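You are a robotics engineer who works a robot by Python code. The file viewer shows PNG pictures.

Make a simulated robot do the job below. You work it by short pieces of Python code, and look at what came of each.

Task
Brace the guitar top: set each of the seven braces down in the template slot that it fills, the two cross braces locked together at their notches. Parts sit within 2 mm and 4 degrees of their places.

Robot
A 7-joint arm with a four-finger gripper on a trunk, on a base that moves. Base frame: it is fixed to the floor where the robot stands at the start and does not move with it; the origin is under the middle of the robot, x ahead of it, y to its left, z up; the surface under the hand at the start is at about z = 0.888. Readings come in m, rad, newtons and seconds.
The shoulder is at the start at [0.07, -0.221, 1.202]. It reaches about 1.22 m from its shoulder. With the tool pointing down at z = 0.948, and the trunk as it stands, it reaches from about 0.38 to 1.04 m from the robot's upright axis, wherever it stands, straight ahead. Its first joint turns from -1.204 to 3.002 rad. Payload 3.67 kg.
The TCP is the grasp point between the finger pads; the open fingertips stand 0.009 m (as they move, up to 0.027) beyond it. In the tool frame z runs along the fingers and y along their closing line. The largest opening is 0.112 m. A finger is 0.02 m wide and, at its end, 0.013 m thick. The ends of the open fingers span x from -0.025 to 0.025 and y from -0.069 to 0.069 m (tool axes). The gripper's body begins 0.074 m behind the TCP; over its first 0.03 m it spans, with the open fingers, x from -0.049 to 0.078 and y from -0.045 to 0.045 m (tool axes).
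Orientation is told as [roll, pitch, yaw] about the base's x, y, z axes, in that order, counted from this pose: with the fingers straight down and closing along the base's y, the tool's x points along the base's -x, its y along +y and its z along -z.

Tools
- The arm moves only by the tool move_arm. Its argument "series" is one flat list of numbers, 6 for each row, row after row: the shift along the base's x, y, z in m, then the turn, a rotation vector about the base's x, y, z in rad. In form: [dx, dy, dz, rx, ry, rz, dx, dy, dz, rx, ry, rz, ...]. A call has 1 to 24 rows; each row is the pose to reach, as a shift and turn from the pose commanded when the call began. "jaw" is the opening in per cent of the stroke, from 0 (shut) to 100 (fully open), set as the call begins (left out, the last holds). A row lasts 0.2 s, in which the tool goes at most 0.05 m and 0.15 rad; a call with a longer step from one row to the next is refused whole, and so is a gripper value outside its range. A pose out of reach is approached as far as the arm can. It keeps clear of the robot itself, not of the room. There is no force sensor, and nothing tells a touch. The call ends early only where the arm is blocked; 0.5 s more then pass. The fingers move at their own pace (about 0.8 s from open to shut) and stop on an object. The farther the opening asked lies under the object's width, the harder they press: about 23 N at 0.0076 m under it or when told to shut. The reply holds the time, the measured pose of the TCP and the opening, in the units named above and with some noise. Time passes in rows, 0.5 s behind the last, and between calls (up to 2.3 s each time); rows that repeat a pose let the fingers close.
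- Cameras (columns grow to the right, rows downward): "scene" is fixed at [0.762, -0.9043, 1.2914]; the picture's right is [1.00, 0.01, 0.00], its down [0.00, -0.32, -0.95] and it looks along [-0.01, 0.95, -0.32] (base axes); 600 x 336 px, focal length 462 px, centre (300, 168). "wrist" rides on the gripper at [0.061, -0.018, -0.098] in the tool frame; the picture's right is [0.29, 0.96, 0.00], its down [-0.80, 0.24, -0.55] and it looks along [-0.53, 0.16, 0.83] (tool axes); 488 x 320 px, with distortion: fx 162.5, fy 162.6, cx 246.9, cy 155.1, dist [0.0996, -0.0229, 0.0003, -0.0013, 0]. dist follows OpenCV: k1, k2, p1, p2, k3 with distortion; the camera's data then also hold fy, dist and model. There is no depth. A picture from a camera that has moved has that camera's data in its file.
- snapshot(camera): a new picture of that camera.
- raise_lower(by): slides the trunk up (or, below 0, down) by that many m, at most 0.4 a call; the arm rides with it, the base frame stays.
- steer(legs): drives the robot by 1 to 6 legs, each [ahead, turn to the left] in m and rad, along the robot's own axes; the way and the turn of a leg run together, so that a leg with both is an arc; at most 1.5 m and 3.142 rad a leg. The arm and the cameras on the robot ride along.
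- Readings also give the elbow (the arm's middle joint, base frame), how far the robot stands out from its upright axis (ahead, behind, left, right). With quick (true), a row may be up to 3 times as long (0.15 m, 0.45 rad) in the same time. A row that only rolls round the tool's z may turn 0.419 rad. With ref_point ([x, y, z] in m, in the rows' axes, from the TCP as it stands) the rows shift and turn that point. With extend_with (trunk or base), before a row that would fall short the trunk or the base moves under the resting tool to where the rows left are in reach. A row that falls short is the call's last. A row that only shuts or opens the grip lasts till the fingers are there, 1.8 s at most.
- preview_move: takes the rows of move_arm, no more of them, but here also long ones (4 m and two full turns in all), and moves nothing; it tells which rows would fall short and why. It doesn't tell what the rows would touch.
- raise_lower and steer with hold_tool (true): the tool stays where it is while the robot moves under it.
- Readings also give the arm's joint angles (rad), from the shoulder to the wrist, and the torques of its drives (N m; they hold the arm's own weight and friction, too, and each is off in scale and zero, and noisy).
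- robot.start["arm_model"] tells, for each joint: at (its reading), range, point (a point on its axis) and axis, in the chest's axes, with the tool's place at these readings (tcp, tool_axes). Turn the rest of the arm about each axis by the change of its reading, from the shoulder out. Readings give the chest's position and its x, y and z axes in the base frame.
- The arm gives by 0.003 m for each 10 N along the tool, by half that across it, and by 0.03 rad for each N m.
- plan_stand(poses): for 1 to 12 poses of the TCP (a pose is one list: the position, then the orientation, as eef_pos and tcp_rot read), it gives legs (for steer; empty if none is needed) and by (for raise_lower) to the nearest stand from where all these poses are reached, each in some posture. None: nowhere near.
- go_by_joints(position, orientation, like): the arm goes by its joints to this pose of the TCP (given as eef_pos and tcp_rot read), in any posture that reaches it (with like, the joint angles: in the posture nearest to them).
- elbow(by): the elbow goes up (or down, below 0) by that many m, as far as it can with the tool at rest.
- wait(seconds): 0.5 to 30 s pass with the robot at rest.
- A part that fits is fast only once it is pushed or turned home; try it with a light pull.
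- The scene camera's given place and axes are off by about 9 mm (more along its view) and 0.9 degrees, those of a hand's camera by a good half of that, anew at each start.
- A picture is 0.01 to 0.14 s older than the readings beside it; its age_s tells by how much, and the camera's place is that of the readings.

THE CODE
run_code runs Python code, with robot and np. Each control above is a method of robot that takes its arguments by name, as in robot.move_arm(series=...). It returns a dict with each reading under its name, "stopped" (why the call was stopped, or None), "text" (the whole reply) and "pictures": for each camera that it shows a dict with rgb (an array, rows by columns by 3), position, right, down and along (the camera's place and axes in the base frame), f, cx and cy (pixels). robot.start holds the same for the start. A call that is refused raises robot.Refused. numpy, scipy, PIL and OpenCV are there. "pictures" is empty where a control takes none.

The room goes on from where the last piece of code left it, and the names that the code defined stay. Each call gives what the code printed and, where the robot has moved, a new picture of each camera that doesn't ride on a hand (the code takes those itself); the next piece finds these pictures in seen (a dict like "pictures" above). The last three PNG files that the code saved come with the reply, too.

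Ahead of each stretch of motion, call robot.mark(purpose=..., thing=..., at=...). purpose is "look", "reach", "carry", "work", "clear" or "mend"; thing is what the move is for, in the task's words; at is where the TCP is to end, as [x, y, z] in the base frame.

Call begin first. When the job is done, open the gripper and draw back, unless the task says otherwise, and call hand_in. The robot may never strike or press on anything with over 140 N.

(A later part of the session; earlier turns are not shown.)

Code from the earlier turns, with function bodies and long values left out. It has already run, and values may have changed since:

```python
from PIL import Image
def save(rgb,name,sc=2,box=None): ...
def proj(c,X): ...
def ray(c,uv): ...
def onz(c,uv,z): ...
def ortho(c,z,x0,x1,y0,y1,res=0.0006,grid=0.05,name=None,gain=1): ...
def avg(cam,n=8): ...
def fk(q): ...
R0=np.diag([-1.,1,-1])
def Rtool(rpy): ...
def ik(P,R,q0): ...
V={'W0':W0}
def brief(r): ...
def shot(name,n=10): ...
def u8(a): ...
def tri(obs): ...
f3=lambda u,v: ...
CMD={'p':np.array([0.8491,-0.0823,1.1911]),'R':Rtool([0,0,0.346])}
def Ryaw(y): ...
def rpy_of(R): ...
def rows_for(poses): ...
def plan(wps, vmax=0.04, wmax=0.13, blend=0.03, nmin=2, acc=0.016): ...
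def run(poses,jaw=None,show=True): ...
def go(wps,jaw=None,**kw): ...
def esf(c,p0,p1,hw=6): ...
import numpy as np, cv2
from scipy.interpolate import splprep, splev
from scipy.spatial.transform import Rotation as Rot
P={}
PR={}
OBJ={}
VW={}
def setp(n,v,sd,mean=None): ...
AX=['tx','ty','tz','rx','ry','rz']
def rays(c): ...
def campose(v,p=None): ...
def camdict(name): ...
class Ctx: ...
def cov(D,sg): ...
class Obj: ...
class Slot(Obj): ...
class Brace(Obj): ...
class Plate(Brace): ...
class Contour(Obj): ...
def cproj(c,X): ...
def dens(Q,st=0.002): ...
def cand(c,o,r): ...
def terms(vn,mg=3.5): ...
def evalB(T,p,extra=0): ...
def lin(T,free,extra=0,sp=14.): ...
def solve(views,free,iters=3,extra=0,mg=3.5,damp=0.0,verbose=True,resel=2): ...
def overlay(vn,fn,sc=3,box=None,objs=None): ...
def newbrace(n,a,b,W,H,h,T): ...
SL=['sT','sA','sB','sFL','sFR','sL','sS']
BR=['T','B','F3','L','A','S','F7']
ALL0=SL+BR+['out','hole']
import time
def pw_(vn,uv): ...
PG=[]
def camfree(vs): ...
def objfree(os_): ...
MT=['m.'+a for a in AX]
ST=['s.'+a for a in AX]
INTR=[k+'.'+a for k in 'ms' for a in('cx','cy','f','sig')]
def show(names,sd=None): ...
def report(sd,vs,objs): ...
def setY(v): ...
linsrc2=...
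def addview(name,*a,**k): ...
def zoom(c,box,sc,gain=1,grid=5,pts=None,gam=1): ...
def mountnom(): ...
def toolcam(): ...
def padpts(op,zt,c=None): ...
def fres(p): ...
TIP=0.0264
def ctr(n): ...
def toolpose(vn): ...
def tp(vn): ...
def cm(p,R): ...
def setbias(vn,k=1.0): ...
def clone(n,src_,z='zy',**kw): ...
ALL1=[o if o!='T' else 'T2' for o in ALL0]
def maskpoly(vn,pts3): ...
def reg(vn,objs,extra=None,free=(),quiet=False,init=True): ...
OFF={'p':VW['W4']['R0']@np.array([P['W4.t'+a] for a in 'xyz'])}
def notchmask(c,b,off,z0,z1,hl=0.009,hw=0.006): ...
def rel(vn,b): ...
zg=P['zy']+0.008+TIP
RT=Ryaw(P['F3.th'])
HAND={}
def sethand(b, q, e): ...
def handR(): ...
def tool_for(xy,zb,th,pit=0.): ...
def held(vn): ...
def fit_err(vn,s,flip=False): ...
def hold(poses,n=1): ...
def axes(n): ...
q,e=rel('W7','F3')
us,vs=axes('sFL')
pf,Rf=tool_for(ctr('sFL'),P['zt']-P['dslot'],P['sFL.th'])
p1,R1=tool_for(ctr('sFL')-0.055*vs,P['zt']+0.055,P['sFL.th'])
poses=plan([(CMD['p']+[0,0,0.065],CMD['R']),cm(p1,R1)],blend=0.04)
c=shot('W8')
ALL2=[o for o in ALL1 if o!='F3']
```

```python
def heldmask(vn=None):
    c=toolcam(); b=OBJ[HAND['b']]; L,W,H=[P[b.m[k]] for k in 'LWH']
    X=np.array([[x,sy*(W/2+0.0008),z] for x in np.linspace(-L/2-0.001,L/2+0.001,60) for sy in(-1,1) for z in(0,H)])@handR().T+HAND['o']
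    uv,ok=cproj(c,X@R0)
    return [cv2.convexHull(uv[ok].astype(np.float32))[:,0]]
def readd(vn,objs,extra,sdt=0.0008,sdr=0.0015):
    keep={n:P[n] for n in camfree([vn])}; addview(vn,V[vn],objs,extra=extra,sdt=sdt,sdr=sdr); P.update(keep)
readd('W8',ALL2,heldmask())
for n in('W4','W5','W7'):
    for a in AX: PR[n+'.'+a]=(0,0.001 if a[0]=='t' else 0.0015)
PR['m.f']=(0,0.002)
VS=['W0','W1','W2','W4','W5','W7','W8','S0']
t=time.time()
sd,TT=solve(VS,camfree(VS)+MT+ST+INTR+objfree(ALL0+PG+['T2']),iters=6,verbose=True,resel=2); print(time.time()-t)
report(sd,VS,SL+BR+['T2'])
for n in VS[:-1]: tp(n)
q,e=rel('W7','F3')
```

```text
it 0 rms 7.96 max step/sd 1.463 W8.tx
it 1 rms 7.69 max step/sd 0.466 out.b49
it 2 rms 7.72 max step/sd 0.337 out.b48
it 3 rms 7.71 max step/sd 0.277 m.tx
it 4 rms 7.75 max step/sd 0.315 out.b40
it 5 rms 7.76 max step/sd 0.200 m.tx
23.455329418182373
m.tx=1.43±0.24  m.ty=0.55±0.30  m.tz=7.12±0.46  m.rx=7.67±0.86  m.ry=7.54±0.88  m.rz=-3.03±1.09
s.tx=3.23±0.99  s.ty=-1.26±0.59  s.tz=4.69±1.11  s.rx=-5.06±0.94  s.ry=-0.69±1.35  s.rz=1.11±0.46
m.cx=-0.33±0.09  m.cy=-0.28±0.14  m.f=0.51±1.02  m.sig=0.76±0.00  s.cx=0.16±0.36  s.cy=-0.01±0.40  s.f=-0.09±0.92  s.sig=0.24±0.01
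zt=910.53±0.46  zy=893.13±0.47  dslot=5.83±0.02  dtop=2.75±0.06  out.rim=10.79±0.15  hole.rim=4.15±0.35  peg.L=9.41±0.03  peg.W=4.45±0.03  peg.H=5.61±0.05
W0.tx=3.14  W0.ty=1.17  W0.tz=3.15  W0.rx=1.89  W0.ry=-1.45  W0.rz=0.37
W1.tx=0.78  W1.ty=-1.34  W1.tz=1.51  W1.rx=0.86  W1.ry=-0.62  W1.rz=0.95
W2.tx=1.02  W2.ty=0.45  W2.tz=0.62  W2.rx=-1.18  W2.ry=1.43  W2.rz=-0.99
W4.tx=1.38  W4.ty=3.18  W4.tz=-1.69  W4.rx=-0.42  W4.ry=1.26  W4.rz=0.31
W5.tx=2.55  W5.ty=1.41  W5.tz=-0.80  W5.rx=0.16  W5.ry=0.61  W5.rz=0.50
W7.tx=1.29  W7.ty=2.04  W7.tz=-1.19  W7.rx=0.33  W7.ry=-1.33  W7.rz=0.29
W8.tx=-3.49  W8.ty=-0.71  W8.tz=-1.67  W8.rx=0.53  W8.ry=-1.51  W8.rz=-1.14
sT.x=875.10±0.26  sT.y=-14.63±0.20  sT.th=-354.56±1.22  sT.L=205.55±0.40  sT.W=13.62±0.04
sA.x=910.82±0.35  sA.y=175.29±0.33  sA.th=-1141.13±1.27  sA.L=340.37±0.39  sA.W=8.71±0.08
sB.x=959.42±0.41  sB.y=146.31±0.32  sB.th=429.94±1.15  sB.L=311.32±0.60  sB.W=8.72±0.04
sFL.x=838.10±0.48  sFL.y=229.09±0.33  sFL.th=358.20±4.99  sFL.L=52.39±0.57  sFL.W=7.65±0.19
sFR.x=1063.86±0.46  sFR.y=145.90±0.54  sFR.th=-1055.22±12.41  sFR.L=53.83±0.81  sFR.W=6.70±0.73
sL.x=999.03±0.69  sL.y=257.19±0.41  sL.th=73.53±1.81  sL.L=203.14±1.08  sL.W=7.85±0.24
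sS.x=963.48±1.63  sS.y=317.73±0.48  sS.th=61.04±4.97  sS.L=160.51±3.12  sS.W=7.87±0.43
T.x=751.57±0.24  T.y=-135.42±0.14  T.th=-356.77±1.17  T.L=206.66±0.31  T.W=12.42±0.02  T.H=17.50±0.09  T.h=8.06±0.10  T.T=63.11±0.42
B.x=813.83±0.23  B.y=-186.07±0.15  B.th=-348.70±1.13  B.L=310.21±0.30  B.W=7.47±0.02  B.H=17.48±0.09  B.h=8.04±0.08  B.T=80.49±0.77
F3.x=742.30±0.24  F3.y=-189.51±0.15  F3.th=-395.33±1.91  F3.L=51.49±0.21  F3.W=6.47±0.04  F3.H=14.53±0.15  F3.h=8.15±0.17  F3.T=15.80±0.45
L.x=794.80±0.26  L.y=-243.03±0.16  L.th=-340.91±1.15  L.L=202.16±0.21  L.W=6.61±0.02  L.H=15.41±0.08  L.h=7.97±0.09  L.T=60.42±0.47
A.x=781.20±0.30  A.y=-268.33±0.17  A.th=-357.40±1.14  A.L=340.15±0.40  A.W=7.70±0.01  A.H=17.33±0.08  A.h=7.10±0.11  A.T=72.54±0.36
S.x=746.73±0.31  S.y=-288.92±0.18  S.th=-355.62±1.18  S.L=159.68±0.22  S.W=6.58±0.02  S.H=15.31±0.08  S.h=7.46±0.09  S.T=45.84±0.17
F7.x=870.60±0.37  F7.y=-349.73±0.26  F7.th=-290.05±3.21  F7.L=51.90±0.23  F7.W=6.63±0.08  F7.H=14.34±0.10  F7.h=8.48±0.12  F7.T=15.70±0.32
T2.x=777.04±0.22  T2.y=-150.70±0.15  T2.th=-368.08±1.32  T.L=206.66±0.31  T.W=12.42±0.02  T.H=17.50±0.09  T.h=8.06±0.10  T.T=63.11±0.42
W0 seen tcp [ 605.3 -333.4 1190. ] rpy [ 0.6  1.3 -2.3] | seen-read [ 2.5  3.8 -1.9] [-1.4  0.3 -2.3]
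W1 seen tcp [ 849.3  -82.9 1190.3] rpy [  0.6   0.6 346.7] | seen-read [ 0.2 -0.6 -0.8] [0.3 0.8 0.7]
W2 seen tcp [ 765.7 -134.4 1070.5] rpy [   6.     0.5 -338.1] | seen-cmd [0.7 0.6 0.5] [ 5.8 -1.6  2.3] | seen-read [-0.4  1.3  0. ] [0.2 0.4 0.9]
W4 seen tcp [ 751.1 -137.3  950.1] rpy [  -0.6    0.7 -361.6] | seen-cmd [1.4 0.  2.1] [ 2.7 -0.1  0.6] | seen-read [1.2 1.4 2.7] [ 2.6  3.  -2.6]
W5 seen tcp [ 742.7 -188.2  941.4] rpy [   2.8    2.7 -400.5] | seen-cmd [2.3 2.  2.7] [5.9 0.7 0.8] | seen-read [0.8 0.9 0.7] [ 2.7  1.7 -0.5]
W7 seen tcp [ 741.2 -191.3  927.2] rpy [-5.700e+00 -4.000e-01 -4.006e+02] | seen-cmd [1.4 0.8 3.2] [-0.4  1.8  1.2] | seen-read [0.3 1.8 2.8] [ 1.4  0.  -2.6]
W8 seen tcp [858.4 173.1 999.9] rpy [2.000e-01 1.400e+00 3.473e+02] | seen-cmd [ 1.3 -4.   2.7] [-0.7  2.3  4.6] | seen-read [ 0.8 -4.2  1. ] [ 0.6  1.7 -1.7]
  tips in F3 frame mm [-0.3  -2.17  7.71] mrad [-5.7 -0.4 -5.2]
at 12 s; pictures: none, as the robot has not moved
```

```python
def recentre():
    for n in P:
        if n.startswith(('out.a','hole.a')): PR[n]=(P[n],0.01)
        elif n[-2:] in('.x','.y') : PR[n]=(P[n],0.03)
        elif n[-2:]=='.L' and n!='peg.L': PR[n]=(P[n],0.02)
        elif n in('zt','zy'): PR[n]=(P[n],0.03)
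def resim(vn,TT,sc=3):
    H,W=VW[vn]['c']['rgb'].shape[:2]; im=np.full(H*W,128.)
    for T in TT:
        if T['v']['name']==vn: im[T['i']]=128-T['r']*4
    return cv2.resize(u8(im.reshape(H,W)),None,fx=sc,fy=sc,interpolation=cv2.INTER_NEAREST)
for k in range(3):
    recentre(); sd,TT=solve(VS,camfree(VS)+MT+ST+INTR+objfree(ALL0+PG+['T2']),iters=3,verbose=False,resel=3)
    print(np.round(ctr('sFL')*1000,2),np.round(ctr('F3')*1000,2),P['zt'],P['A.L'])
for n in VS[:-1]: tp(n)
Image.fromarray(resim('W4',TT)).save('a.png');Image.fromarray(resim('W8',TT)).save('b.png')
Image.fromarray(zoom(V['W4'],(10,0,170,215),6,1.0)).save('c.png')
```

```text
[836.27 230.9 ] [ 743.58 -188.49] 0.9105265495134014 0.3398370507183486
[835.56 232.38] [ 744.61 -187.6 ] 0.910135376514287 0.339778204101037
[834.99 233.74] [ 745.46 -186.79] 0.9096371446771279 0.33977575951749966
W0 seen tcp [ 609.1 -335.5 1189.7] rpy [ 0.1  0.5 -2.3] | seen-read [ 6.3  1.7 -2.2] [-1.9 -0.5 -2.2]
W1 seen tcp [ 850.2  -82.2 1190.4] rpy [  1.5  -0.6 346.5] | seen-read [ 1.1  0.1 -0.7] [ 1.7 -0.1  0.5]
W2 seen tcp [ 766.  -133.6 1070.6] rpy [   6.     0.8 -337.9] | seen-cmd [1.  1.4 0.6] [ 6.  -1.2  2.5] | seen-read [-0.1  2.1  0.1] [0.3 0.8 1.1]
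W4 seen tcp [ 751.6 -136.4  950. ] rpy [  -1.2    0.9 -361.3] | seen-cmd [2.  0.9 2. ] [2.2 0.3 1. ] | seen-read [1.7 2.3 2.6] [ 2.2  3.4 -2.3]
W5 seen tcp [ 744.  -187.3  941.3] rpy [   2.3    3.  -400. ] | seen-cmd [3.6 2.8 2.6] [5.6 1.2 1.3] | seen-read [2.1 1.8 0.6] [ 2.4  2.2 -0. ]
W7 seen tcp [ 742.6 -190.4  927. ] rpy [-6.100e+00 -3.000e-01 -4.002e+02] | seen-cmd [2.7 1.7 3. ] [-0.7  2.1  1.5] | seen-read [1.7 2.7 2.6] [ 1.1  0.3 -2.2]
W8 seen tcp [ 855.9  175.1 1000.3] rpy [3.000e-01 2.100e+00 3.466e+02] | seen-cmd [-1.1 -2.   3.1] [-0.7  3.   3.9] | seen-read [-1.7 -2.2  1.4] [ 0.5  2.4 -2.4]
at 12 s; pictures: a.png, b.png, c.png
```

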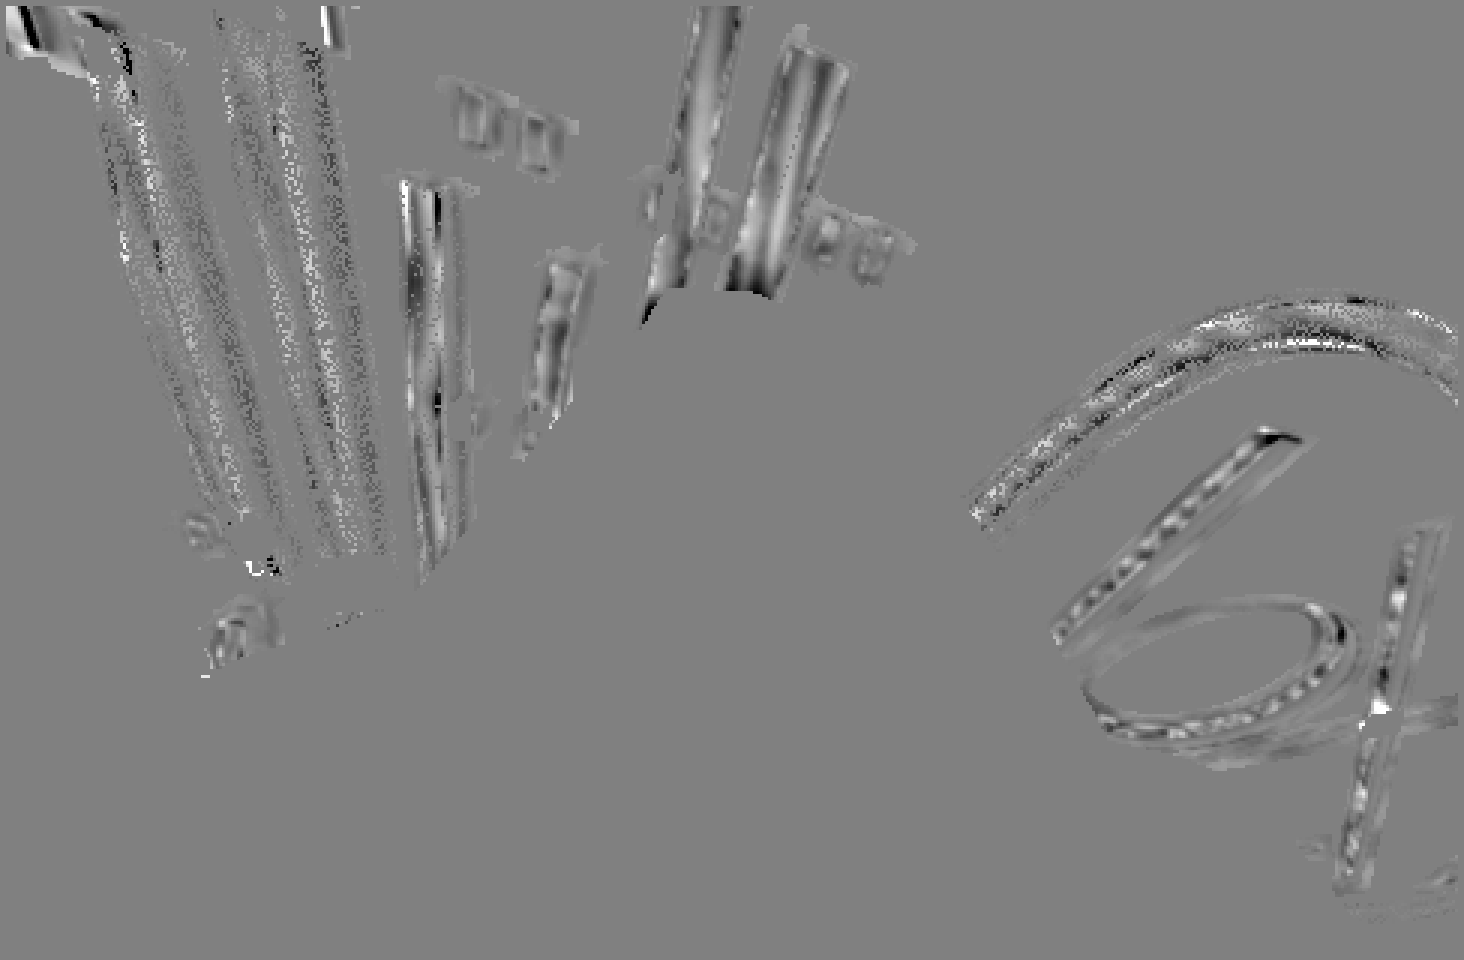

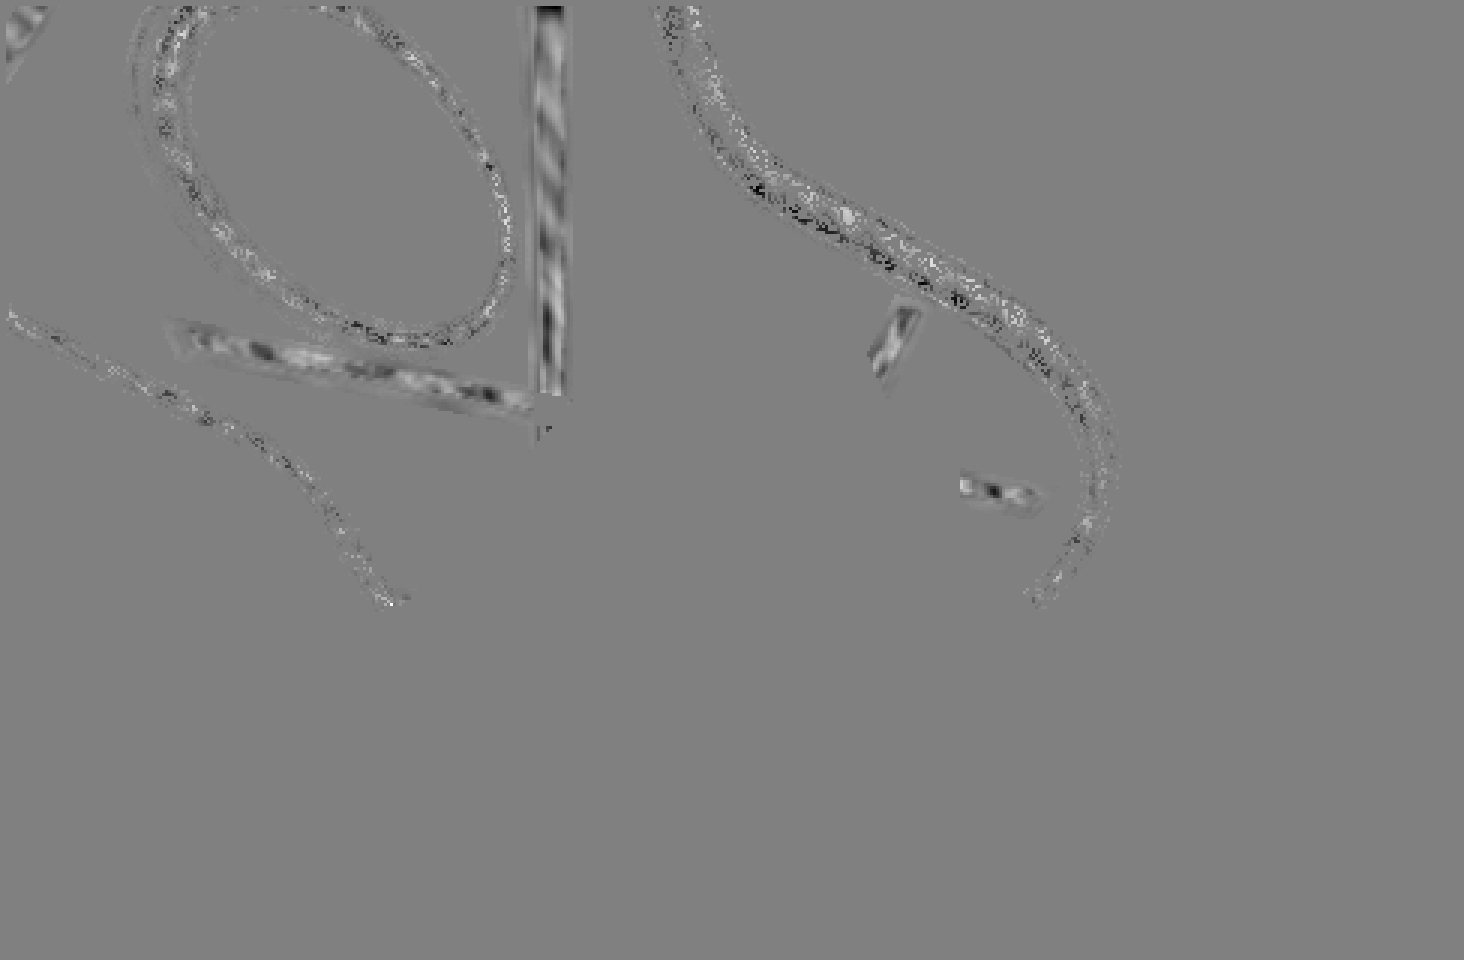

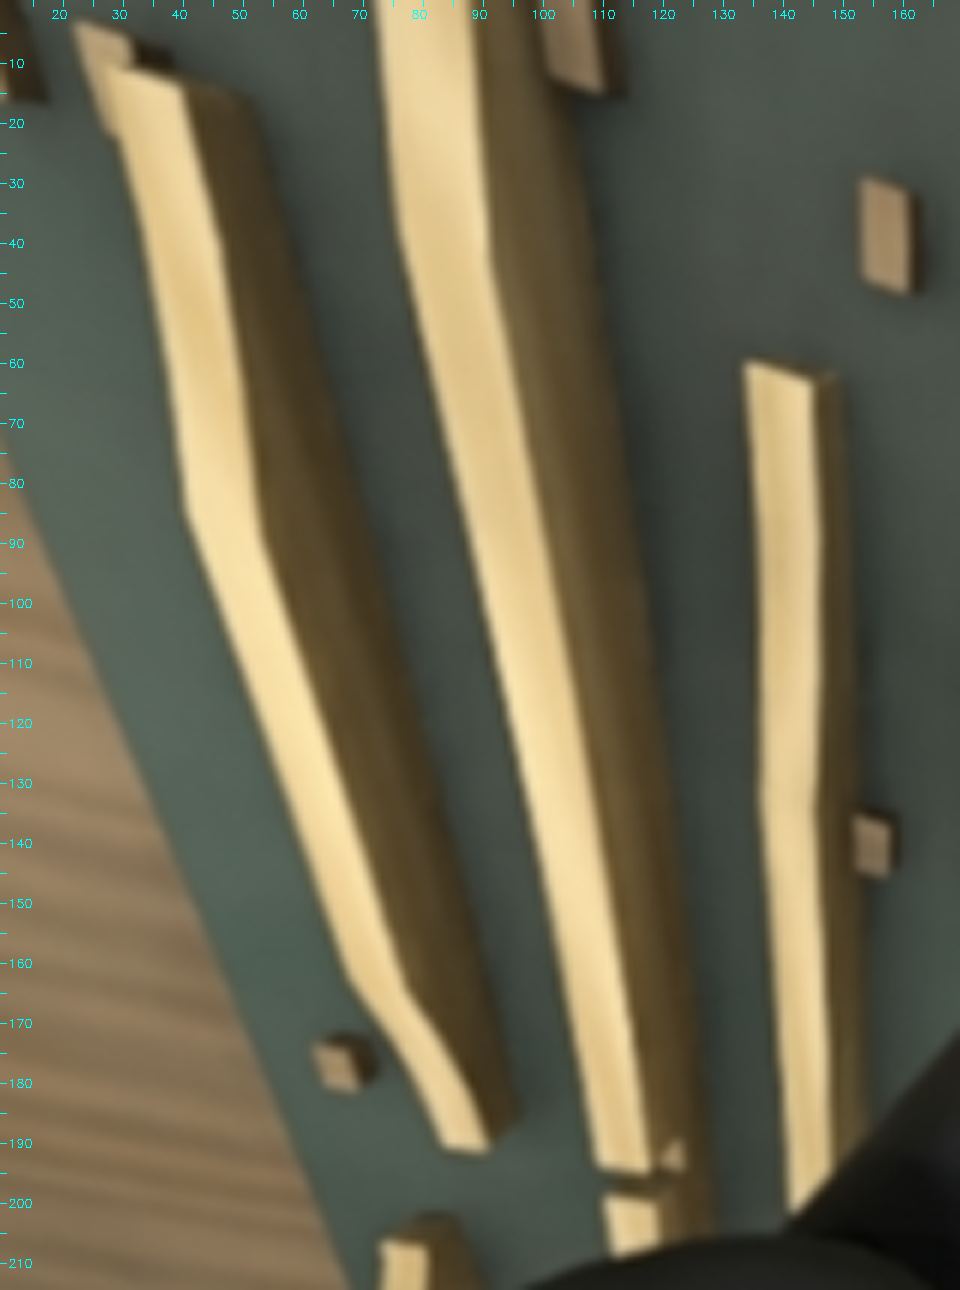

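```python
linsrc3=linsrc2.replace("else 2e-5","else 1e-7").replace("h=1e-2 if","h=1e-4 if"); exec(linsrc3)
setp('tap.f',0.35,0.1); setp('tap.g',0.5,0.1)
def quads(s,p,cam=None):
    o,R=s.frame(p); L,W,H=s.g(p,'L')/2,s.g(p,'W')/2,s.g(p,'H')
    if 'h' in s.m:
        h,T=s.g(p,'h'),s.g(p,'T'); hm=h+(H-h)*s.g(p,'f'); Tm=T*s.g(p,'g'); xs=[-L,-L+Tm,-L+T,L-T,L-Tm,L]; zs=[h,hm,H,H,hm,h]
    else: xs=[-L,L]; zs=[H,H]
    c=(cam-o)@R if cam is not None else np.array([0,-1,1.]); out=[]
    for i in range(len(xs)-1):
        if (c[2]-zs[i])*(xs[i+1]-xs[i])>(c[0]-xs[i])*(zs[i+1]-zs[i]):
            out.append((0,[[xs[i],-W,zs[i]],[xs[i+1],-W,zs[i+1]],[xs[i+1],W,zs[i+1]],[xs[i],W,zs[i]]]))
        if abs(c[1])>W: y=W*np.sign(c[1]); out.append((1,[[xs[i],y,0],[xs[i+1],y,0],[xs[i+1],y,zs[i+1]],[xs[i],y,zs[i]]]))
    if abs(c[0])>L: x=L*np.sign(c[0]); out.append((2,[[x,-W,0],[x,W,0],[x,W,zs[0]],[x,-W,zs[0]]]))
    return [(k,np.array(q)@R.T+o) for k,q in out]
Brace.quads=quads
for n in BR+['T2']: OBJ[n].m.update(f='tap.f',g='tap.g')
# contours get their own place, turn and scale
def cdist(s,x):
    p=x.p; o1,o2=s.offs(p); o1=o1+s.g(p,'off'); o2=o1+o2+s.g(p,'rim'); zt=s.g(p,'z'); zs=zt-s.g(p,'D'); out=[]
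    idx=getattr(x,'idx',None); th=s.g(p,'th'); Rm=np.array([[np.cos(th),-np.sin(th)],[np.sin(th),np.cos(th)]])/(1+s.g(p,'sc')); org=s.c0+[s.g(p,'x'),s.g(p,'y')]
    for j,(z,o) in enumerate(((zt,o1),(zs,o1),(zs,o2),(zs-s.g(p,'T'),o2))):
        X,G=x.plane(z); X=(X-org)@Rm+s.c0; G=[g@Rm for g in G]
        i=idx[j] if idx is not None else s.tree.query(X)[1]; n=s.Nn[i]
        out.append((o[i]-((X-s.C[i])*n).sum(1))/np.hypot((G[0]*n).sum(1),(G[1]*n).sum(1)))
        if idx is None: x.found=(x.found if j else [])+[i]
    return np.array(out)
def cedges(s,p):
    o1,o2=s.offs(p); z=s.g(p,'z'); th=s.g(p,'th'); Rm=np.array([[np.cos(th),-np.sin(th)],[np.sin(th),np.cos(th)]])*(1+s.g(p,'sc')); org=s.c0+[s.g(p,'x'),s.g(p,'y')]
    f=lambda X:(X-s.c0)@Rm.T+org
    return [np.c_[f(s.C+s.Nn*o1[:,None]),np.full(3000,z)][::15],np.c_[f(s.C+s.Nn*(o1+o2+s.g(p,'rim'))[:,None]),np.full(3000,z-s.g(p,'D'))][::15]]
Contour.dist=cdist; Contour.edges=cedges
oo=OBJ['out']; o1,o2=oo.offs(P); cur=oo.C+oo.Nn*o1[:,None]; oh=OBJ['hole']; h1,_=oh.offs(P); ch=oh.C+oh.Nn*h1[:,None]; hc=ch.mean(0); hr=np.linalg.norm(ch-hc,axis=1); print(hc,hr.mean(),hr.std())
rim=P['out.rim']+o2.mean(); hrim=P['hole.rim']
tck,_=splprep(np.r_[cur[::20],cur[:1]].T,s=150*0.0004**2,per=True)
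Contour('out',np.array(splev(np.linspace(0,1,120,endpoint=False),tck)).T,72,rim,1)
an=np.linspace(0,2*np.pi,48,endpoint=False); Contour('hole',hc+hr.mean()*np.c_[np.cos(an),np.sin(an)],8,hrim,-1)
for n in('out','hole'):
    o=OBJ[n]; o.c0=o.C.mean(0)
    for k,s_ in(('x',0.03),('y',0.03),('th',0.1),('sc',0.1)): setp(n+'.'+k,0,s_); o.m[k]=n+'.'+k
for k in OBJ['out'].k1: PR[k]=(0,0.002)
for k in OBJ['out'].k2: PR[k]=(0,0.0005)
for k in OBJ['hole'].k1+OBJ['hole'].k2: PR[k]=(0,0.00005)
PR['hole.th']=(0,1e-4)
def recentre():
    for n in P:
        if n[-2:] in('.x','.y'): PR[n]=(P[n],0.05)
        elif n[-2:]=='.L' and n!='peg.L': PR[n]=(P[n],0.03)
        elif n in('zt','zy'): PR[n]=(P[n],0.05)
        elif n[-3:]=='.th' and n!='hole.th': PR[n]=(P[n],0.2)
# pegs that are barely seen or badly placed are dropped
PG=[p for p in PG if p not in('p18','p19','p20','p21')]
for p_ in('p18','p19','p20','p21'): OBJ[p_].passive=True
t=time.time()
for k in range(4):
    recentre(); sd,TT=solve(VS,camfree(VS)+MT+ST+INTR+objfree(ALL0+PG+['T2']),iters=2,verbose=False,resel=2)
    print(np.round(ctr('sFL')*1000,2),np.round(ctr('F3')*1000,2),P['zt'],P['A.L'],np.sqrt(np.mean(np.concatenate([T['r'] for T in TT])**2)))
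print(time.time()-t); report(sd,VS,SL+BR+['T2'])
for n in VS[:-1]: tp(n)
```

```text
[0.898083   0.05100557] 0.04871510584638877 0.00439432155502584
[838.35 233.6 ] [ 741.9 -192. ] 0.9054243957362635 0.34497513791469053 8.746223599709191
[838.61 233.51] [ 741.74 -192.14] 0.9052155319501436 0.34504502654059277 8.015039066777325
[839.3  233.23] [ 741.9 -192.5] 0.9051293337362936 0.34554570899150233 7.7045784297623525
[839.69 233.25] [ 742.04 -192.74] 0.9051406570481902 0.34611663769306145 7.1295319475800065
37.4580020904541
m.tx=1.06±0.29  m.ty=0.14±0.39  m.tz=7.38±0.67  m.rx=7.88±0.89  m.ry=5.37±1.57  m.rz=-4.35±2.20
s.tx=2.46±2.29  s.ty=1.29±0.82  s.tz=-10.86±2.06  s.rx=-6.05±0.94  s.ry=0.17±2.56  s.rz=1.57±0.90
m.cx=-0.12±0.09  m.cy=-0.56±0.14  m.f=0.75±1.09  m.sig=0.78±0.00  s.cx=0.18±0.38  s.cy=-0.02±0.40  s.f=-0.32±0.93  s.sig=0.25±0.01
zt=905.14±0.88  zy=887.07±0.91  dslot=5.89±0.02  dtop=2.75±0.06  out.rim=10.78±0.08  hole.rim=3.19±0.05  peg.L=9.57±0.04  peg.W=4.52±0.03  peg.H=6.42±0.10
W0.tx=-0.77  W0.ty=-1.03  W0.tz=-2.84  W0.rx=4.76  W0.ry=0.12  W0.rz=0.73
W1.tx=1.05  W1.ty=0.22  W1.tz=-0.28  W1.rx=3.18  W1.ry=-1.44  W1.rz=0.66
W2.tx=0.29  W2.ty=0.38  W2.tz=-0.16  W2.rx=0.38  W2.ry=1.21  W2.rz=-0.93
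W4.tx=0.12  W4.ty=1.37  W4.tz=-0.66  W4.rx=-0.14  W4.ry=1.29  W4.rz=-0.15
W5.tx=0.14  W5.ty=-0.44  W5.tz=0.27  W5.rx=0.47  W5.ry=0.60  W5.rz=0.69
W7.tx=-1.23  W7.ty=0.03  W7.tz=0.15  W7.rx=0.81  W7.ry=-1.25  W7.rz=0.64
W8.tx=-1.16  W8.ty=-1.29  W8.tz=1.29  W8.rx=-6.77  W8.ry=-0.14  W8.rz=-0.90
sT.x=877.59±0.69  sT.y=-14.29±0.64  sT.th=-353.74±2.64  sT.L=209.63±0.59  sT.W=13.86±0.05
sA.x=913.68±0.92  sA.y=178.76±0.92  sA.th=-1140.89±2.59  sA.L=346.04±0.80  sA.W=8.91±0.06
sB.x=962.90±0.97  sB.y=148.94±0.95  sB.th=427.39±2.61  sB.L=315.91±0.89  sB.W=8.75±0.04
sFL.x=839.69±0.99  sFL.y=233.25±0.90  sFL.th=361.54±5.50  sFL.L=53.30±0.58  sFL.W=7.83±0.19
sFR.x=1069.36±1.13  sFR.y=148.21±1.22  sFR.th=-1049.80±12.40  sFR.L=55.06±0.83  sFR.W=6.71±0.70
sL.x=1003.14±1.27  sL.y=261.37±1.17  sL.th=69.99±2.98  sL.L=206.06±1.15  sL.W=7.95±0.24
sS.x=967.12±2.25  sS.y=322.78±1.23  sS.th=57.17±5.50  sS.L=162.87±3.77  sS.W=7.93±0.44
T.x=751.33±0.60  T.y=-137.44±0.47  T.th=-357.30±2.61  T.L=210.53±0.51  T.W=12.70±0.03  T.H=18.46±0.11  T.h=9.78±0.11  T.T=59.12±0.29  tap.f=222.41±6.10  tap.g=436.28±4.80
B.x=814.81±0.70  B.y=-189.14±0.57  B.th=-348.66±2.59  B.L=315.97±0.70  B.W=7.62±0.02  B.H=18.50±0.11  B.h=9.76±0.11  B.T=71.89±0.46  tap.f=222.41±6.10  tap.g=436.28±4.80
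F3.x=742.04±0.67  F3.y=-192.74±0.51  F3.th=-396.41±3.02  F3.L=52.69±0.28  F3.W=6.62±0.04  F3.H=15.68±0.17  F3.h=10.04±0.17  F3.T=15.12±0.35  tap.f=222.41±6.10  tap.g=436.28±4.80
L.x=795.31±0.77  L.y=-247.33±0.61  L.th=-341.21±2.60  L.L=205.85±0.46  L.W=6.78±0.02  L.H=16.61±0.10  L.h=10.04±0.10  L.T=57.61±0.36  tap.f=222.41±6.10  tap.g=436.28±4.80
A.x=781.40±0.81  A.y=-273.12±0.63  A.th=-357.80±2.60  A.L=346.12±0.81  A.W=7.88±0.02  A.H=18.66±0.10  A.h=10.02±0.11  A.T=71.98±0.37  tap.f=222.41±6.10  tap.g=436.28±4.80
S.x=746.19±0.83  S.y=-294.17±0.64  S.th=-356.34±2.62  S.L=162.56±0.39  S.W=6.80±0.02  S.H=16.65±0.10  S.h=10.02±0.10  S.T=44.84±0.18  tap.f=222.41±6.10  tap.g=436.28±4.80
F7.x=872.58±1.02  F7.y=-356.31±0.85  F7.th=-295.27±3.87  F7.L=52.93±0.29  F7.W=6.77±0.08  F7.H=15.73±0.12  F7.h=10.40±0.12  F7.T=15.10±0.26  tap.f=222.41±6.10  tap.g=436.28±4.80
T2.x=777.58±0.64  T2.y=-153.04±0.50  T2.th=-366.78±2.66  T.L=210.53±0.51  T.W=12.70±0.03  T.H=18.46±0.11  T.h=9.78±0.11  T.T=59.12±0.29  tap.f=222.41±6.10  tap.g=436.28±4.80
W0 seen tcp [ 601.2 -338.5 1193.6] rpy [ 1.2  4.5 -1.7] | seen-read [-1.6 -1.3  1.7] [-0.8  3.5 -1.7]
W1 seen tcp [ 849.3  -82.7 1192.5] rpy [ -0.9   2.6 346.5] | seen-read [ 0.2 -0.4  1.4] [-1.7  2.1  0.5]
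W2 seen tcp [ 765.1 -135.1 1071. ] rpy [   5.4    1.9 -338.2] | seen-cmd [ 0.1 -0.1  1. ] [5.8 0.  2.1] | seen-read [-1.   0.6  0.5] [0.1 2.  0.8]
W4 seen tcp [ 750.  -138.5  948.2] rpy [  -0.9    0.9 -361.2] | seen-cmd [ 0.4 -1.2  0.2] [2.5 0.2 1. ] | seen-read [0.1 0.2 0.8] [ 2.4  3.3 -2.2]
W5 seen tcp [ 741.5 -190.5  939.5] rpy [   2.8    3.  -400.6] | seen-cmd [ 1.1 -0.3  0.8] [6.  1.  0.7] | seen-read [-0.4 -1.4 -1.2] [ 2.9  2.  -0.6]
W7 seen tcp [ 740.  -193.7  925. ] rpy [-5.600e+00  1.000e-01 -4.008e+02] | seen-cmd [ 0.1 -1.6  1. ] [-0.1  2.3  0.9] | seen-read [-0.9 -0.6  0.6] [ 1.7  0.4 -2.8]
W8 seen tcp [858.4 176.2 997.6] rpy [  3.5  -5.2 347.8] | seen-cmd [ 1.3 -0.9  0.3] [ 4.7 -2.8  5.2] | seen-read [ 0.8 -1.1 -1.3] [ 6.  -3.3 -1.2]
at 12 s; pictures: none, as the robot has not moved
```

```python
show(OBJ['hole'].names()+['out.x','out.y','out.th','out.sc'])
P['hole.rim']=0.0042
for k in OBJ['hole'].k1+OBJ['hole'].k2: P[k]=0
solve(['W1','W2','W8'],['hole.x','hole.y','hole.sc'],iters=6,extra=2,mg=8,verbose=False)
show(OBJ['hole'].names())
def full(vs,objs,n=4):
    for k in range(n):
        recentre(); sd,TT=solve(vs,camfree(vs)+MT+ST+INTR+objfree(objs),iters=2,verbose=False,resel=2)
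        print(np.round(ctr('sFL')*1000,2),np.round(ctr('A')*1000,2),round(P['zt'],5),round(P['A.L'],5),np.sqrt(np.mean(np.concatenate([T['r'] for T in TT])**2)).round(3))
    return sd,TT
sd,TT=full(VS,ALL0+PG+['T2'],5); report(sd,VS,SL+BR+['T2','hole'])
for n in VS[:-1]: tp(n)
overlay('W8','a.png'); Image.fromarray(resim('W8',TT)).save('b.png');Image.fromarray(resim('W5',TT)).save('c.png')
```

```text
zt=905.14  dslot=5.89  dtop=2.75  hole.rim=3.19  hole.off=0.00  hole.x=4.37  hole.y=0.61  hole.th=0.00  hole.sc=30.22  out.x=5.33  out.y=-3.00  out.th=-17.86  out.sc=14.22
zt=905.14  dslot=5.89  dtop=2.75  hole.rim=4.20  hole.off=0.00  hole.x=4.35  hole.y=2.26  hole.th=0.00  hole.sc=26.70
[837.89 233.7 ] [ 781.04 -271.64] 0.90587 0.34462 6.616
[837.68 233.79] [ 781.13 -271.49] 0.90595 0.34449 6.573
[837.63 233.8 ] [ 781.13 -271.47] 0.90594 0.34448 6.572
[837.61 233.85] [ 781.13 -271.44] 0.90595 0.34441 6.575
[837.65 233.84] [ 781.14 -271.44] 0.90594 0.34438 6.583
m.tx=1.02±0.29  m.ty=0.09±0.39  m.tz=7.27±0.67  m.rx=8.01±0.88  m.ry=8.99±1.56  m.rz=-5.60±2.19
s.tx=3.74±2.27  s.ty=2.18±0.82  s.tz=-6.06±2.05  s.rx=-4.80±0.94  s.ry=-2.50±2.55  s.rz=-0.44±0.89
m.cx=-0.50±0.08  m.cy=-0.13±0.14  m.f=1.07±1.08  m.sig=0.77±0.00  s.cx=0.11±0.38  s.cy=-0.00±0.40  s.f=-0.15±0.92  s.sig=0.24±0.01
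zt=905.94±0.88  zy=887.38±0.91  dslot=5.93±0.02  dtop=2.78±0.06  out.rim=10.80±0.08  hole.rim=4.06±0.04  peg.L=9.52±0.04  peg.W=4.51±0.03  peg.H=6.59±0.10
W0.tx=-0.71  W0.ty=-0.76  W0.tz=-0.93  W0.rx=1.82  W0.ry=-1.89  W0.rz=-0.26
W1.tx=0.41  W1.ty=-0.21  W1.tz=0.02  W1.rx=0.69  W1.ry=-0.68  W1.rz=0.90
W2.tx=-0.04  W2.ty=0.00  W2.tz=0.03  W2.rx=-0.48  W2.ry=1.30  W2.rz=-0.98
W4.tx=0.30  W4.ty=1.24  W4.tz=-0.80  W4.rx=-0.65  W4.ry=1.01  W4.rz=-0.23
W5.tx=0.54  W5.ty=-0.49  W5.tz=0.26  W5.rx=0.10  W5.ry=0.58  W5.rz=0.24
W7.tx=-0.76  W7.ty=0.00  W7.tz=0.09  W7.rx=0.29  W7.ry=-1.27  W7.rz=0.01
W8.tx=-0.42  W8.ty=0.10  W8.tz=0.34  W8.rx=0.05  W8.ry=-0.93  W8.rz=-0.04
sT.x=875.84±0.69  sT.y=-13.47±0.64  sT.th=-352.01±2.62  sT.L=208.48±0.58  sT.W=13.82±0.05
sA.x=911.51±0.92  sA.y=179.46±0.91  sA.th=-1139.05±2.58  sA.L=345.58±0.79  sA.W=8.84±0.08
sB.x=960.69±0.96  sB.y=149.95±0.94  sB.th=432.80±2.60  sB.L=315.30±0.88  sB.W=8.85±0.04
sFL.x=837.65±0.99  sFL.y=233.84±0.89  sFL.th=360.50±5.47  sFL.L=53.14±0.59  sFL.W=7.78±0.19
sFR.x=1066.56±1.12  sFR.y=149.77±1.20  sFR.th=-1052.37±12.57  sFR.L=54.63±0.82  sFR.W=6.78±0.71
sL.x=1000.56±1.27  sL.y=262.55±1.16  sL.th=74.78±2.97  sL.L=205.52±1.16  sL.W=7.96±0.24
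sS.x=964.41±2.27  sS.y=323.92±1.22  sS.th=61.79±5.51  sS.L=162.74±3.82  sS.W=7.97±0.44
T.x=750.86±0.60  T.y=-136.55±0.47  T.th=-353.40±2.60  T.L=209.56±0.50  T.W=12.66±0.03  T.H=18.62±0.11  T.h=9.99±0.11  T.T=58.74±0.28  tap.f=221.27±5.98  tap.g=431.89±4.73
B.x=814.08±0.69  B.y=-187.74±0.56  B.th=-345.03±2.58  B.L=314.45±0.70  B.W=7.59±0.02  B.H=18.69±0.11  B.h=9.93±0.11  B.T=71.62±0.46  tap.f=221.27±5.98  tap.g=431.89±4.73
F3.x=741.54±0.67  F3.y=-191.54±0.51  F3.th=-392.29±3.03  F3.L=52.40±0.28  F3.W=6.59±0.04  F3.H=15.82±0.17  F3.h=10.10±0.19  F3.T=15.03±0.36  tap.f=221.27±5.98  tap.g=431.89±4.73
L.x=794.85±0.76  L.y=-245.69±0.60  L.th=-337.35±2.59  L.L=205.05±0.45  L.W=6.75±0.02  L.H=16.68±0.10  L.h=10.13±0.10  L.T=57.31±0.36  tap.f=221.27±5.98  tap.g=431.89±4.73
A.x=781.14±0.81  A.y=-271.44±0.63  A.th=-353.69±2.59  A.L=344.38±0.79  A.W=7.85±0.02  A.H=18.70±0.10  A.h=10.09±0.11  A.T=71.33±0.37  tap.f=221.27±5.98  tap.g=431.89±4.73
S.x=745.90±0.83  S.y=-292.40±0.63  S.th=-351.91±2.60  S.L=161.49±0.37  S.W=6.76±0.02  S.H=16.65±0.10  S.h=10.02±0.10  S.T=44.63±0.17  tap.f=221.27±5.98  tap.g=431.89±4.73
F7.x=871.88±1.01  F7.y=-353.71±0.84  F7.th=-288.37±3.73  F7.L=52.75±0.27  F7.W=6.74±0.07  F7.H=15.65±0.12  F7.h=10.24±0.12  F7.T=14.99±0.24  tap.f=221.27±5.98  tap.g=431.89±4.73
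T2.x=776.85±0.63  T2.y=-151.92±0.50  T2.th=-363.27±2.65  T.L=209.56±0.50  T.W=12.66±0.03  T.H=18.62±0.11  T.h=9.99±0.11  T.T=58.74±0.28  tap.f=221.27±5.98  tap.g=431.89±4.73
hole.rim=4.06±0.04  hole.off=0.00±0.00  hole.x=2.81±0.74  hole.y=2.88±0.72  hole.th=0.00±0.10  hole.sc=22.32±2.23
W0 seen tcp [ 602.7 -338.2 1192.3] rpy [-0.1  1.  -2. ] | seen-read [-0.1 -1.   0.4] [-2.1 -0.  -2. ]
W1 seen tcp [ 849.6  -83.1 1192.2] rpy [  0.6   0.5 346.7] | seen-read [ 0.5 -0.8  1.1] [0.4 0.6 0.7]
W2 seen tcp [ 764.9 -135.5 1070.7] rpy [   5.7    1.1 -338.2] | seen-cmd [-0.1 -0.5  0.7] [ 5.8 -0.9  2.2] | seen-read [-1.2  0.2  0.2] [0.1 1.1 0.8]
W4 seen tcp [ 749.9 -138.4  948.3] rpy [-1.000e+00  3.000e-01 -3.613e+02] | seen-cmd [ 0.3 -1.   0.3] [ 2.2 -0.3  0.9] | seen-read [-0.   0.3  0.9] [ 2.1  2.8 -2.3]
W5 seen tcp [ 741.5 -190.1  939.5] rpy [   2.7    2.6 -400.3] | seen-cmd [1.1 0.1 0.8] [5.7 0.7 1. ] | seen-read [-0.4 -1.  -1.2] [ 2.6  1.7 -0.3]
W7 seen tcp [ 740.  -193.2  925.1] rpy [  -5.8   -0.5 -400.3] | seen-cmd [ 0.2 -1.1  1.1] [-0.5  1.8  1.4] | seen-read [-0.9 -0.1  0.7] [ 1.3 -0.  -2.3]
W8 seen tcp [858.  176.8 998.7] rpy [  1.4   1.3 346.7] | seen-cmd [ 0.9 -0.4  1.5] [0.5 2.6 4. ] | seen-read [ 0.4 -0.5 -0.2] [ 1.8  2.  -2.3]
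at 12 s; pictures: a.png, b.png, c.png
```

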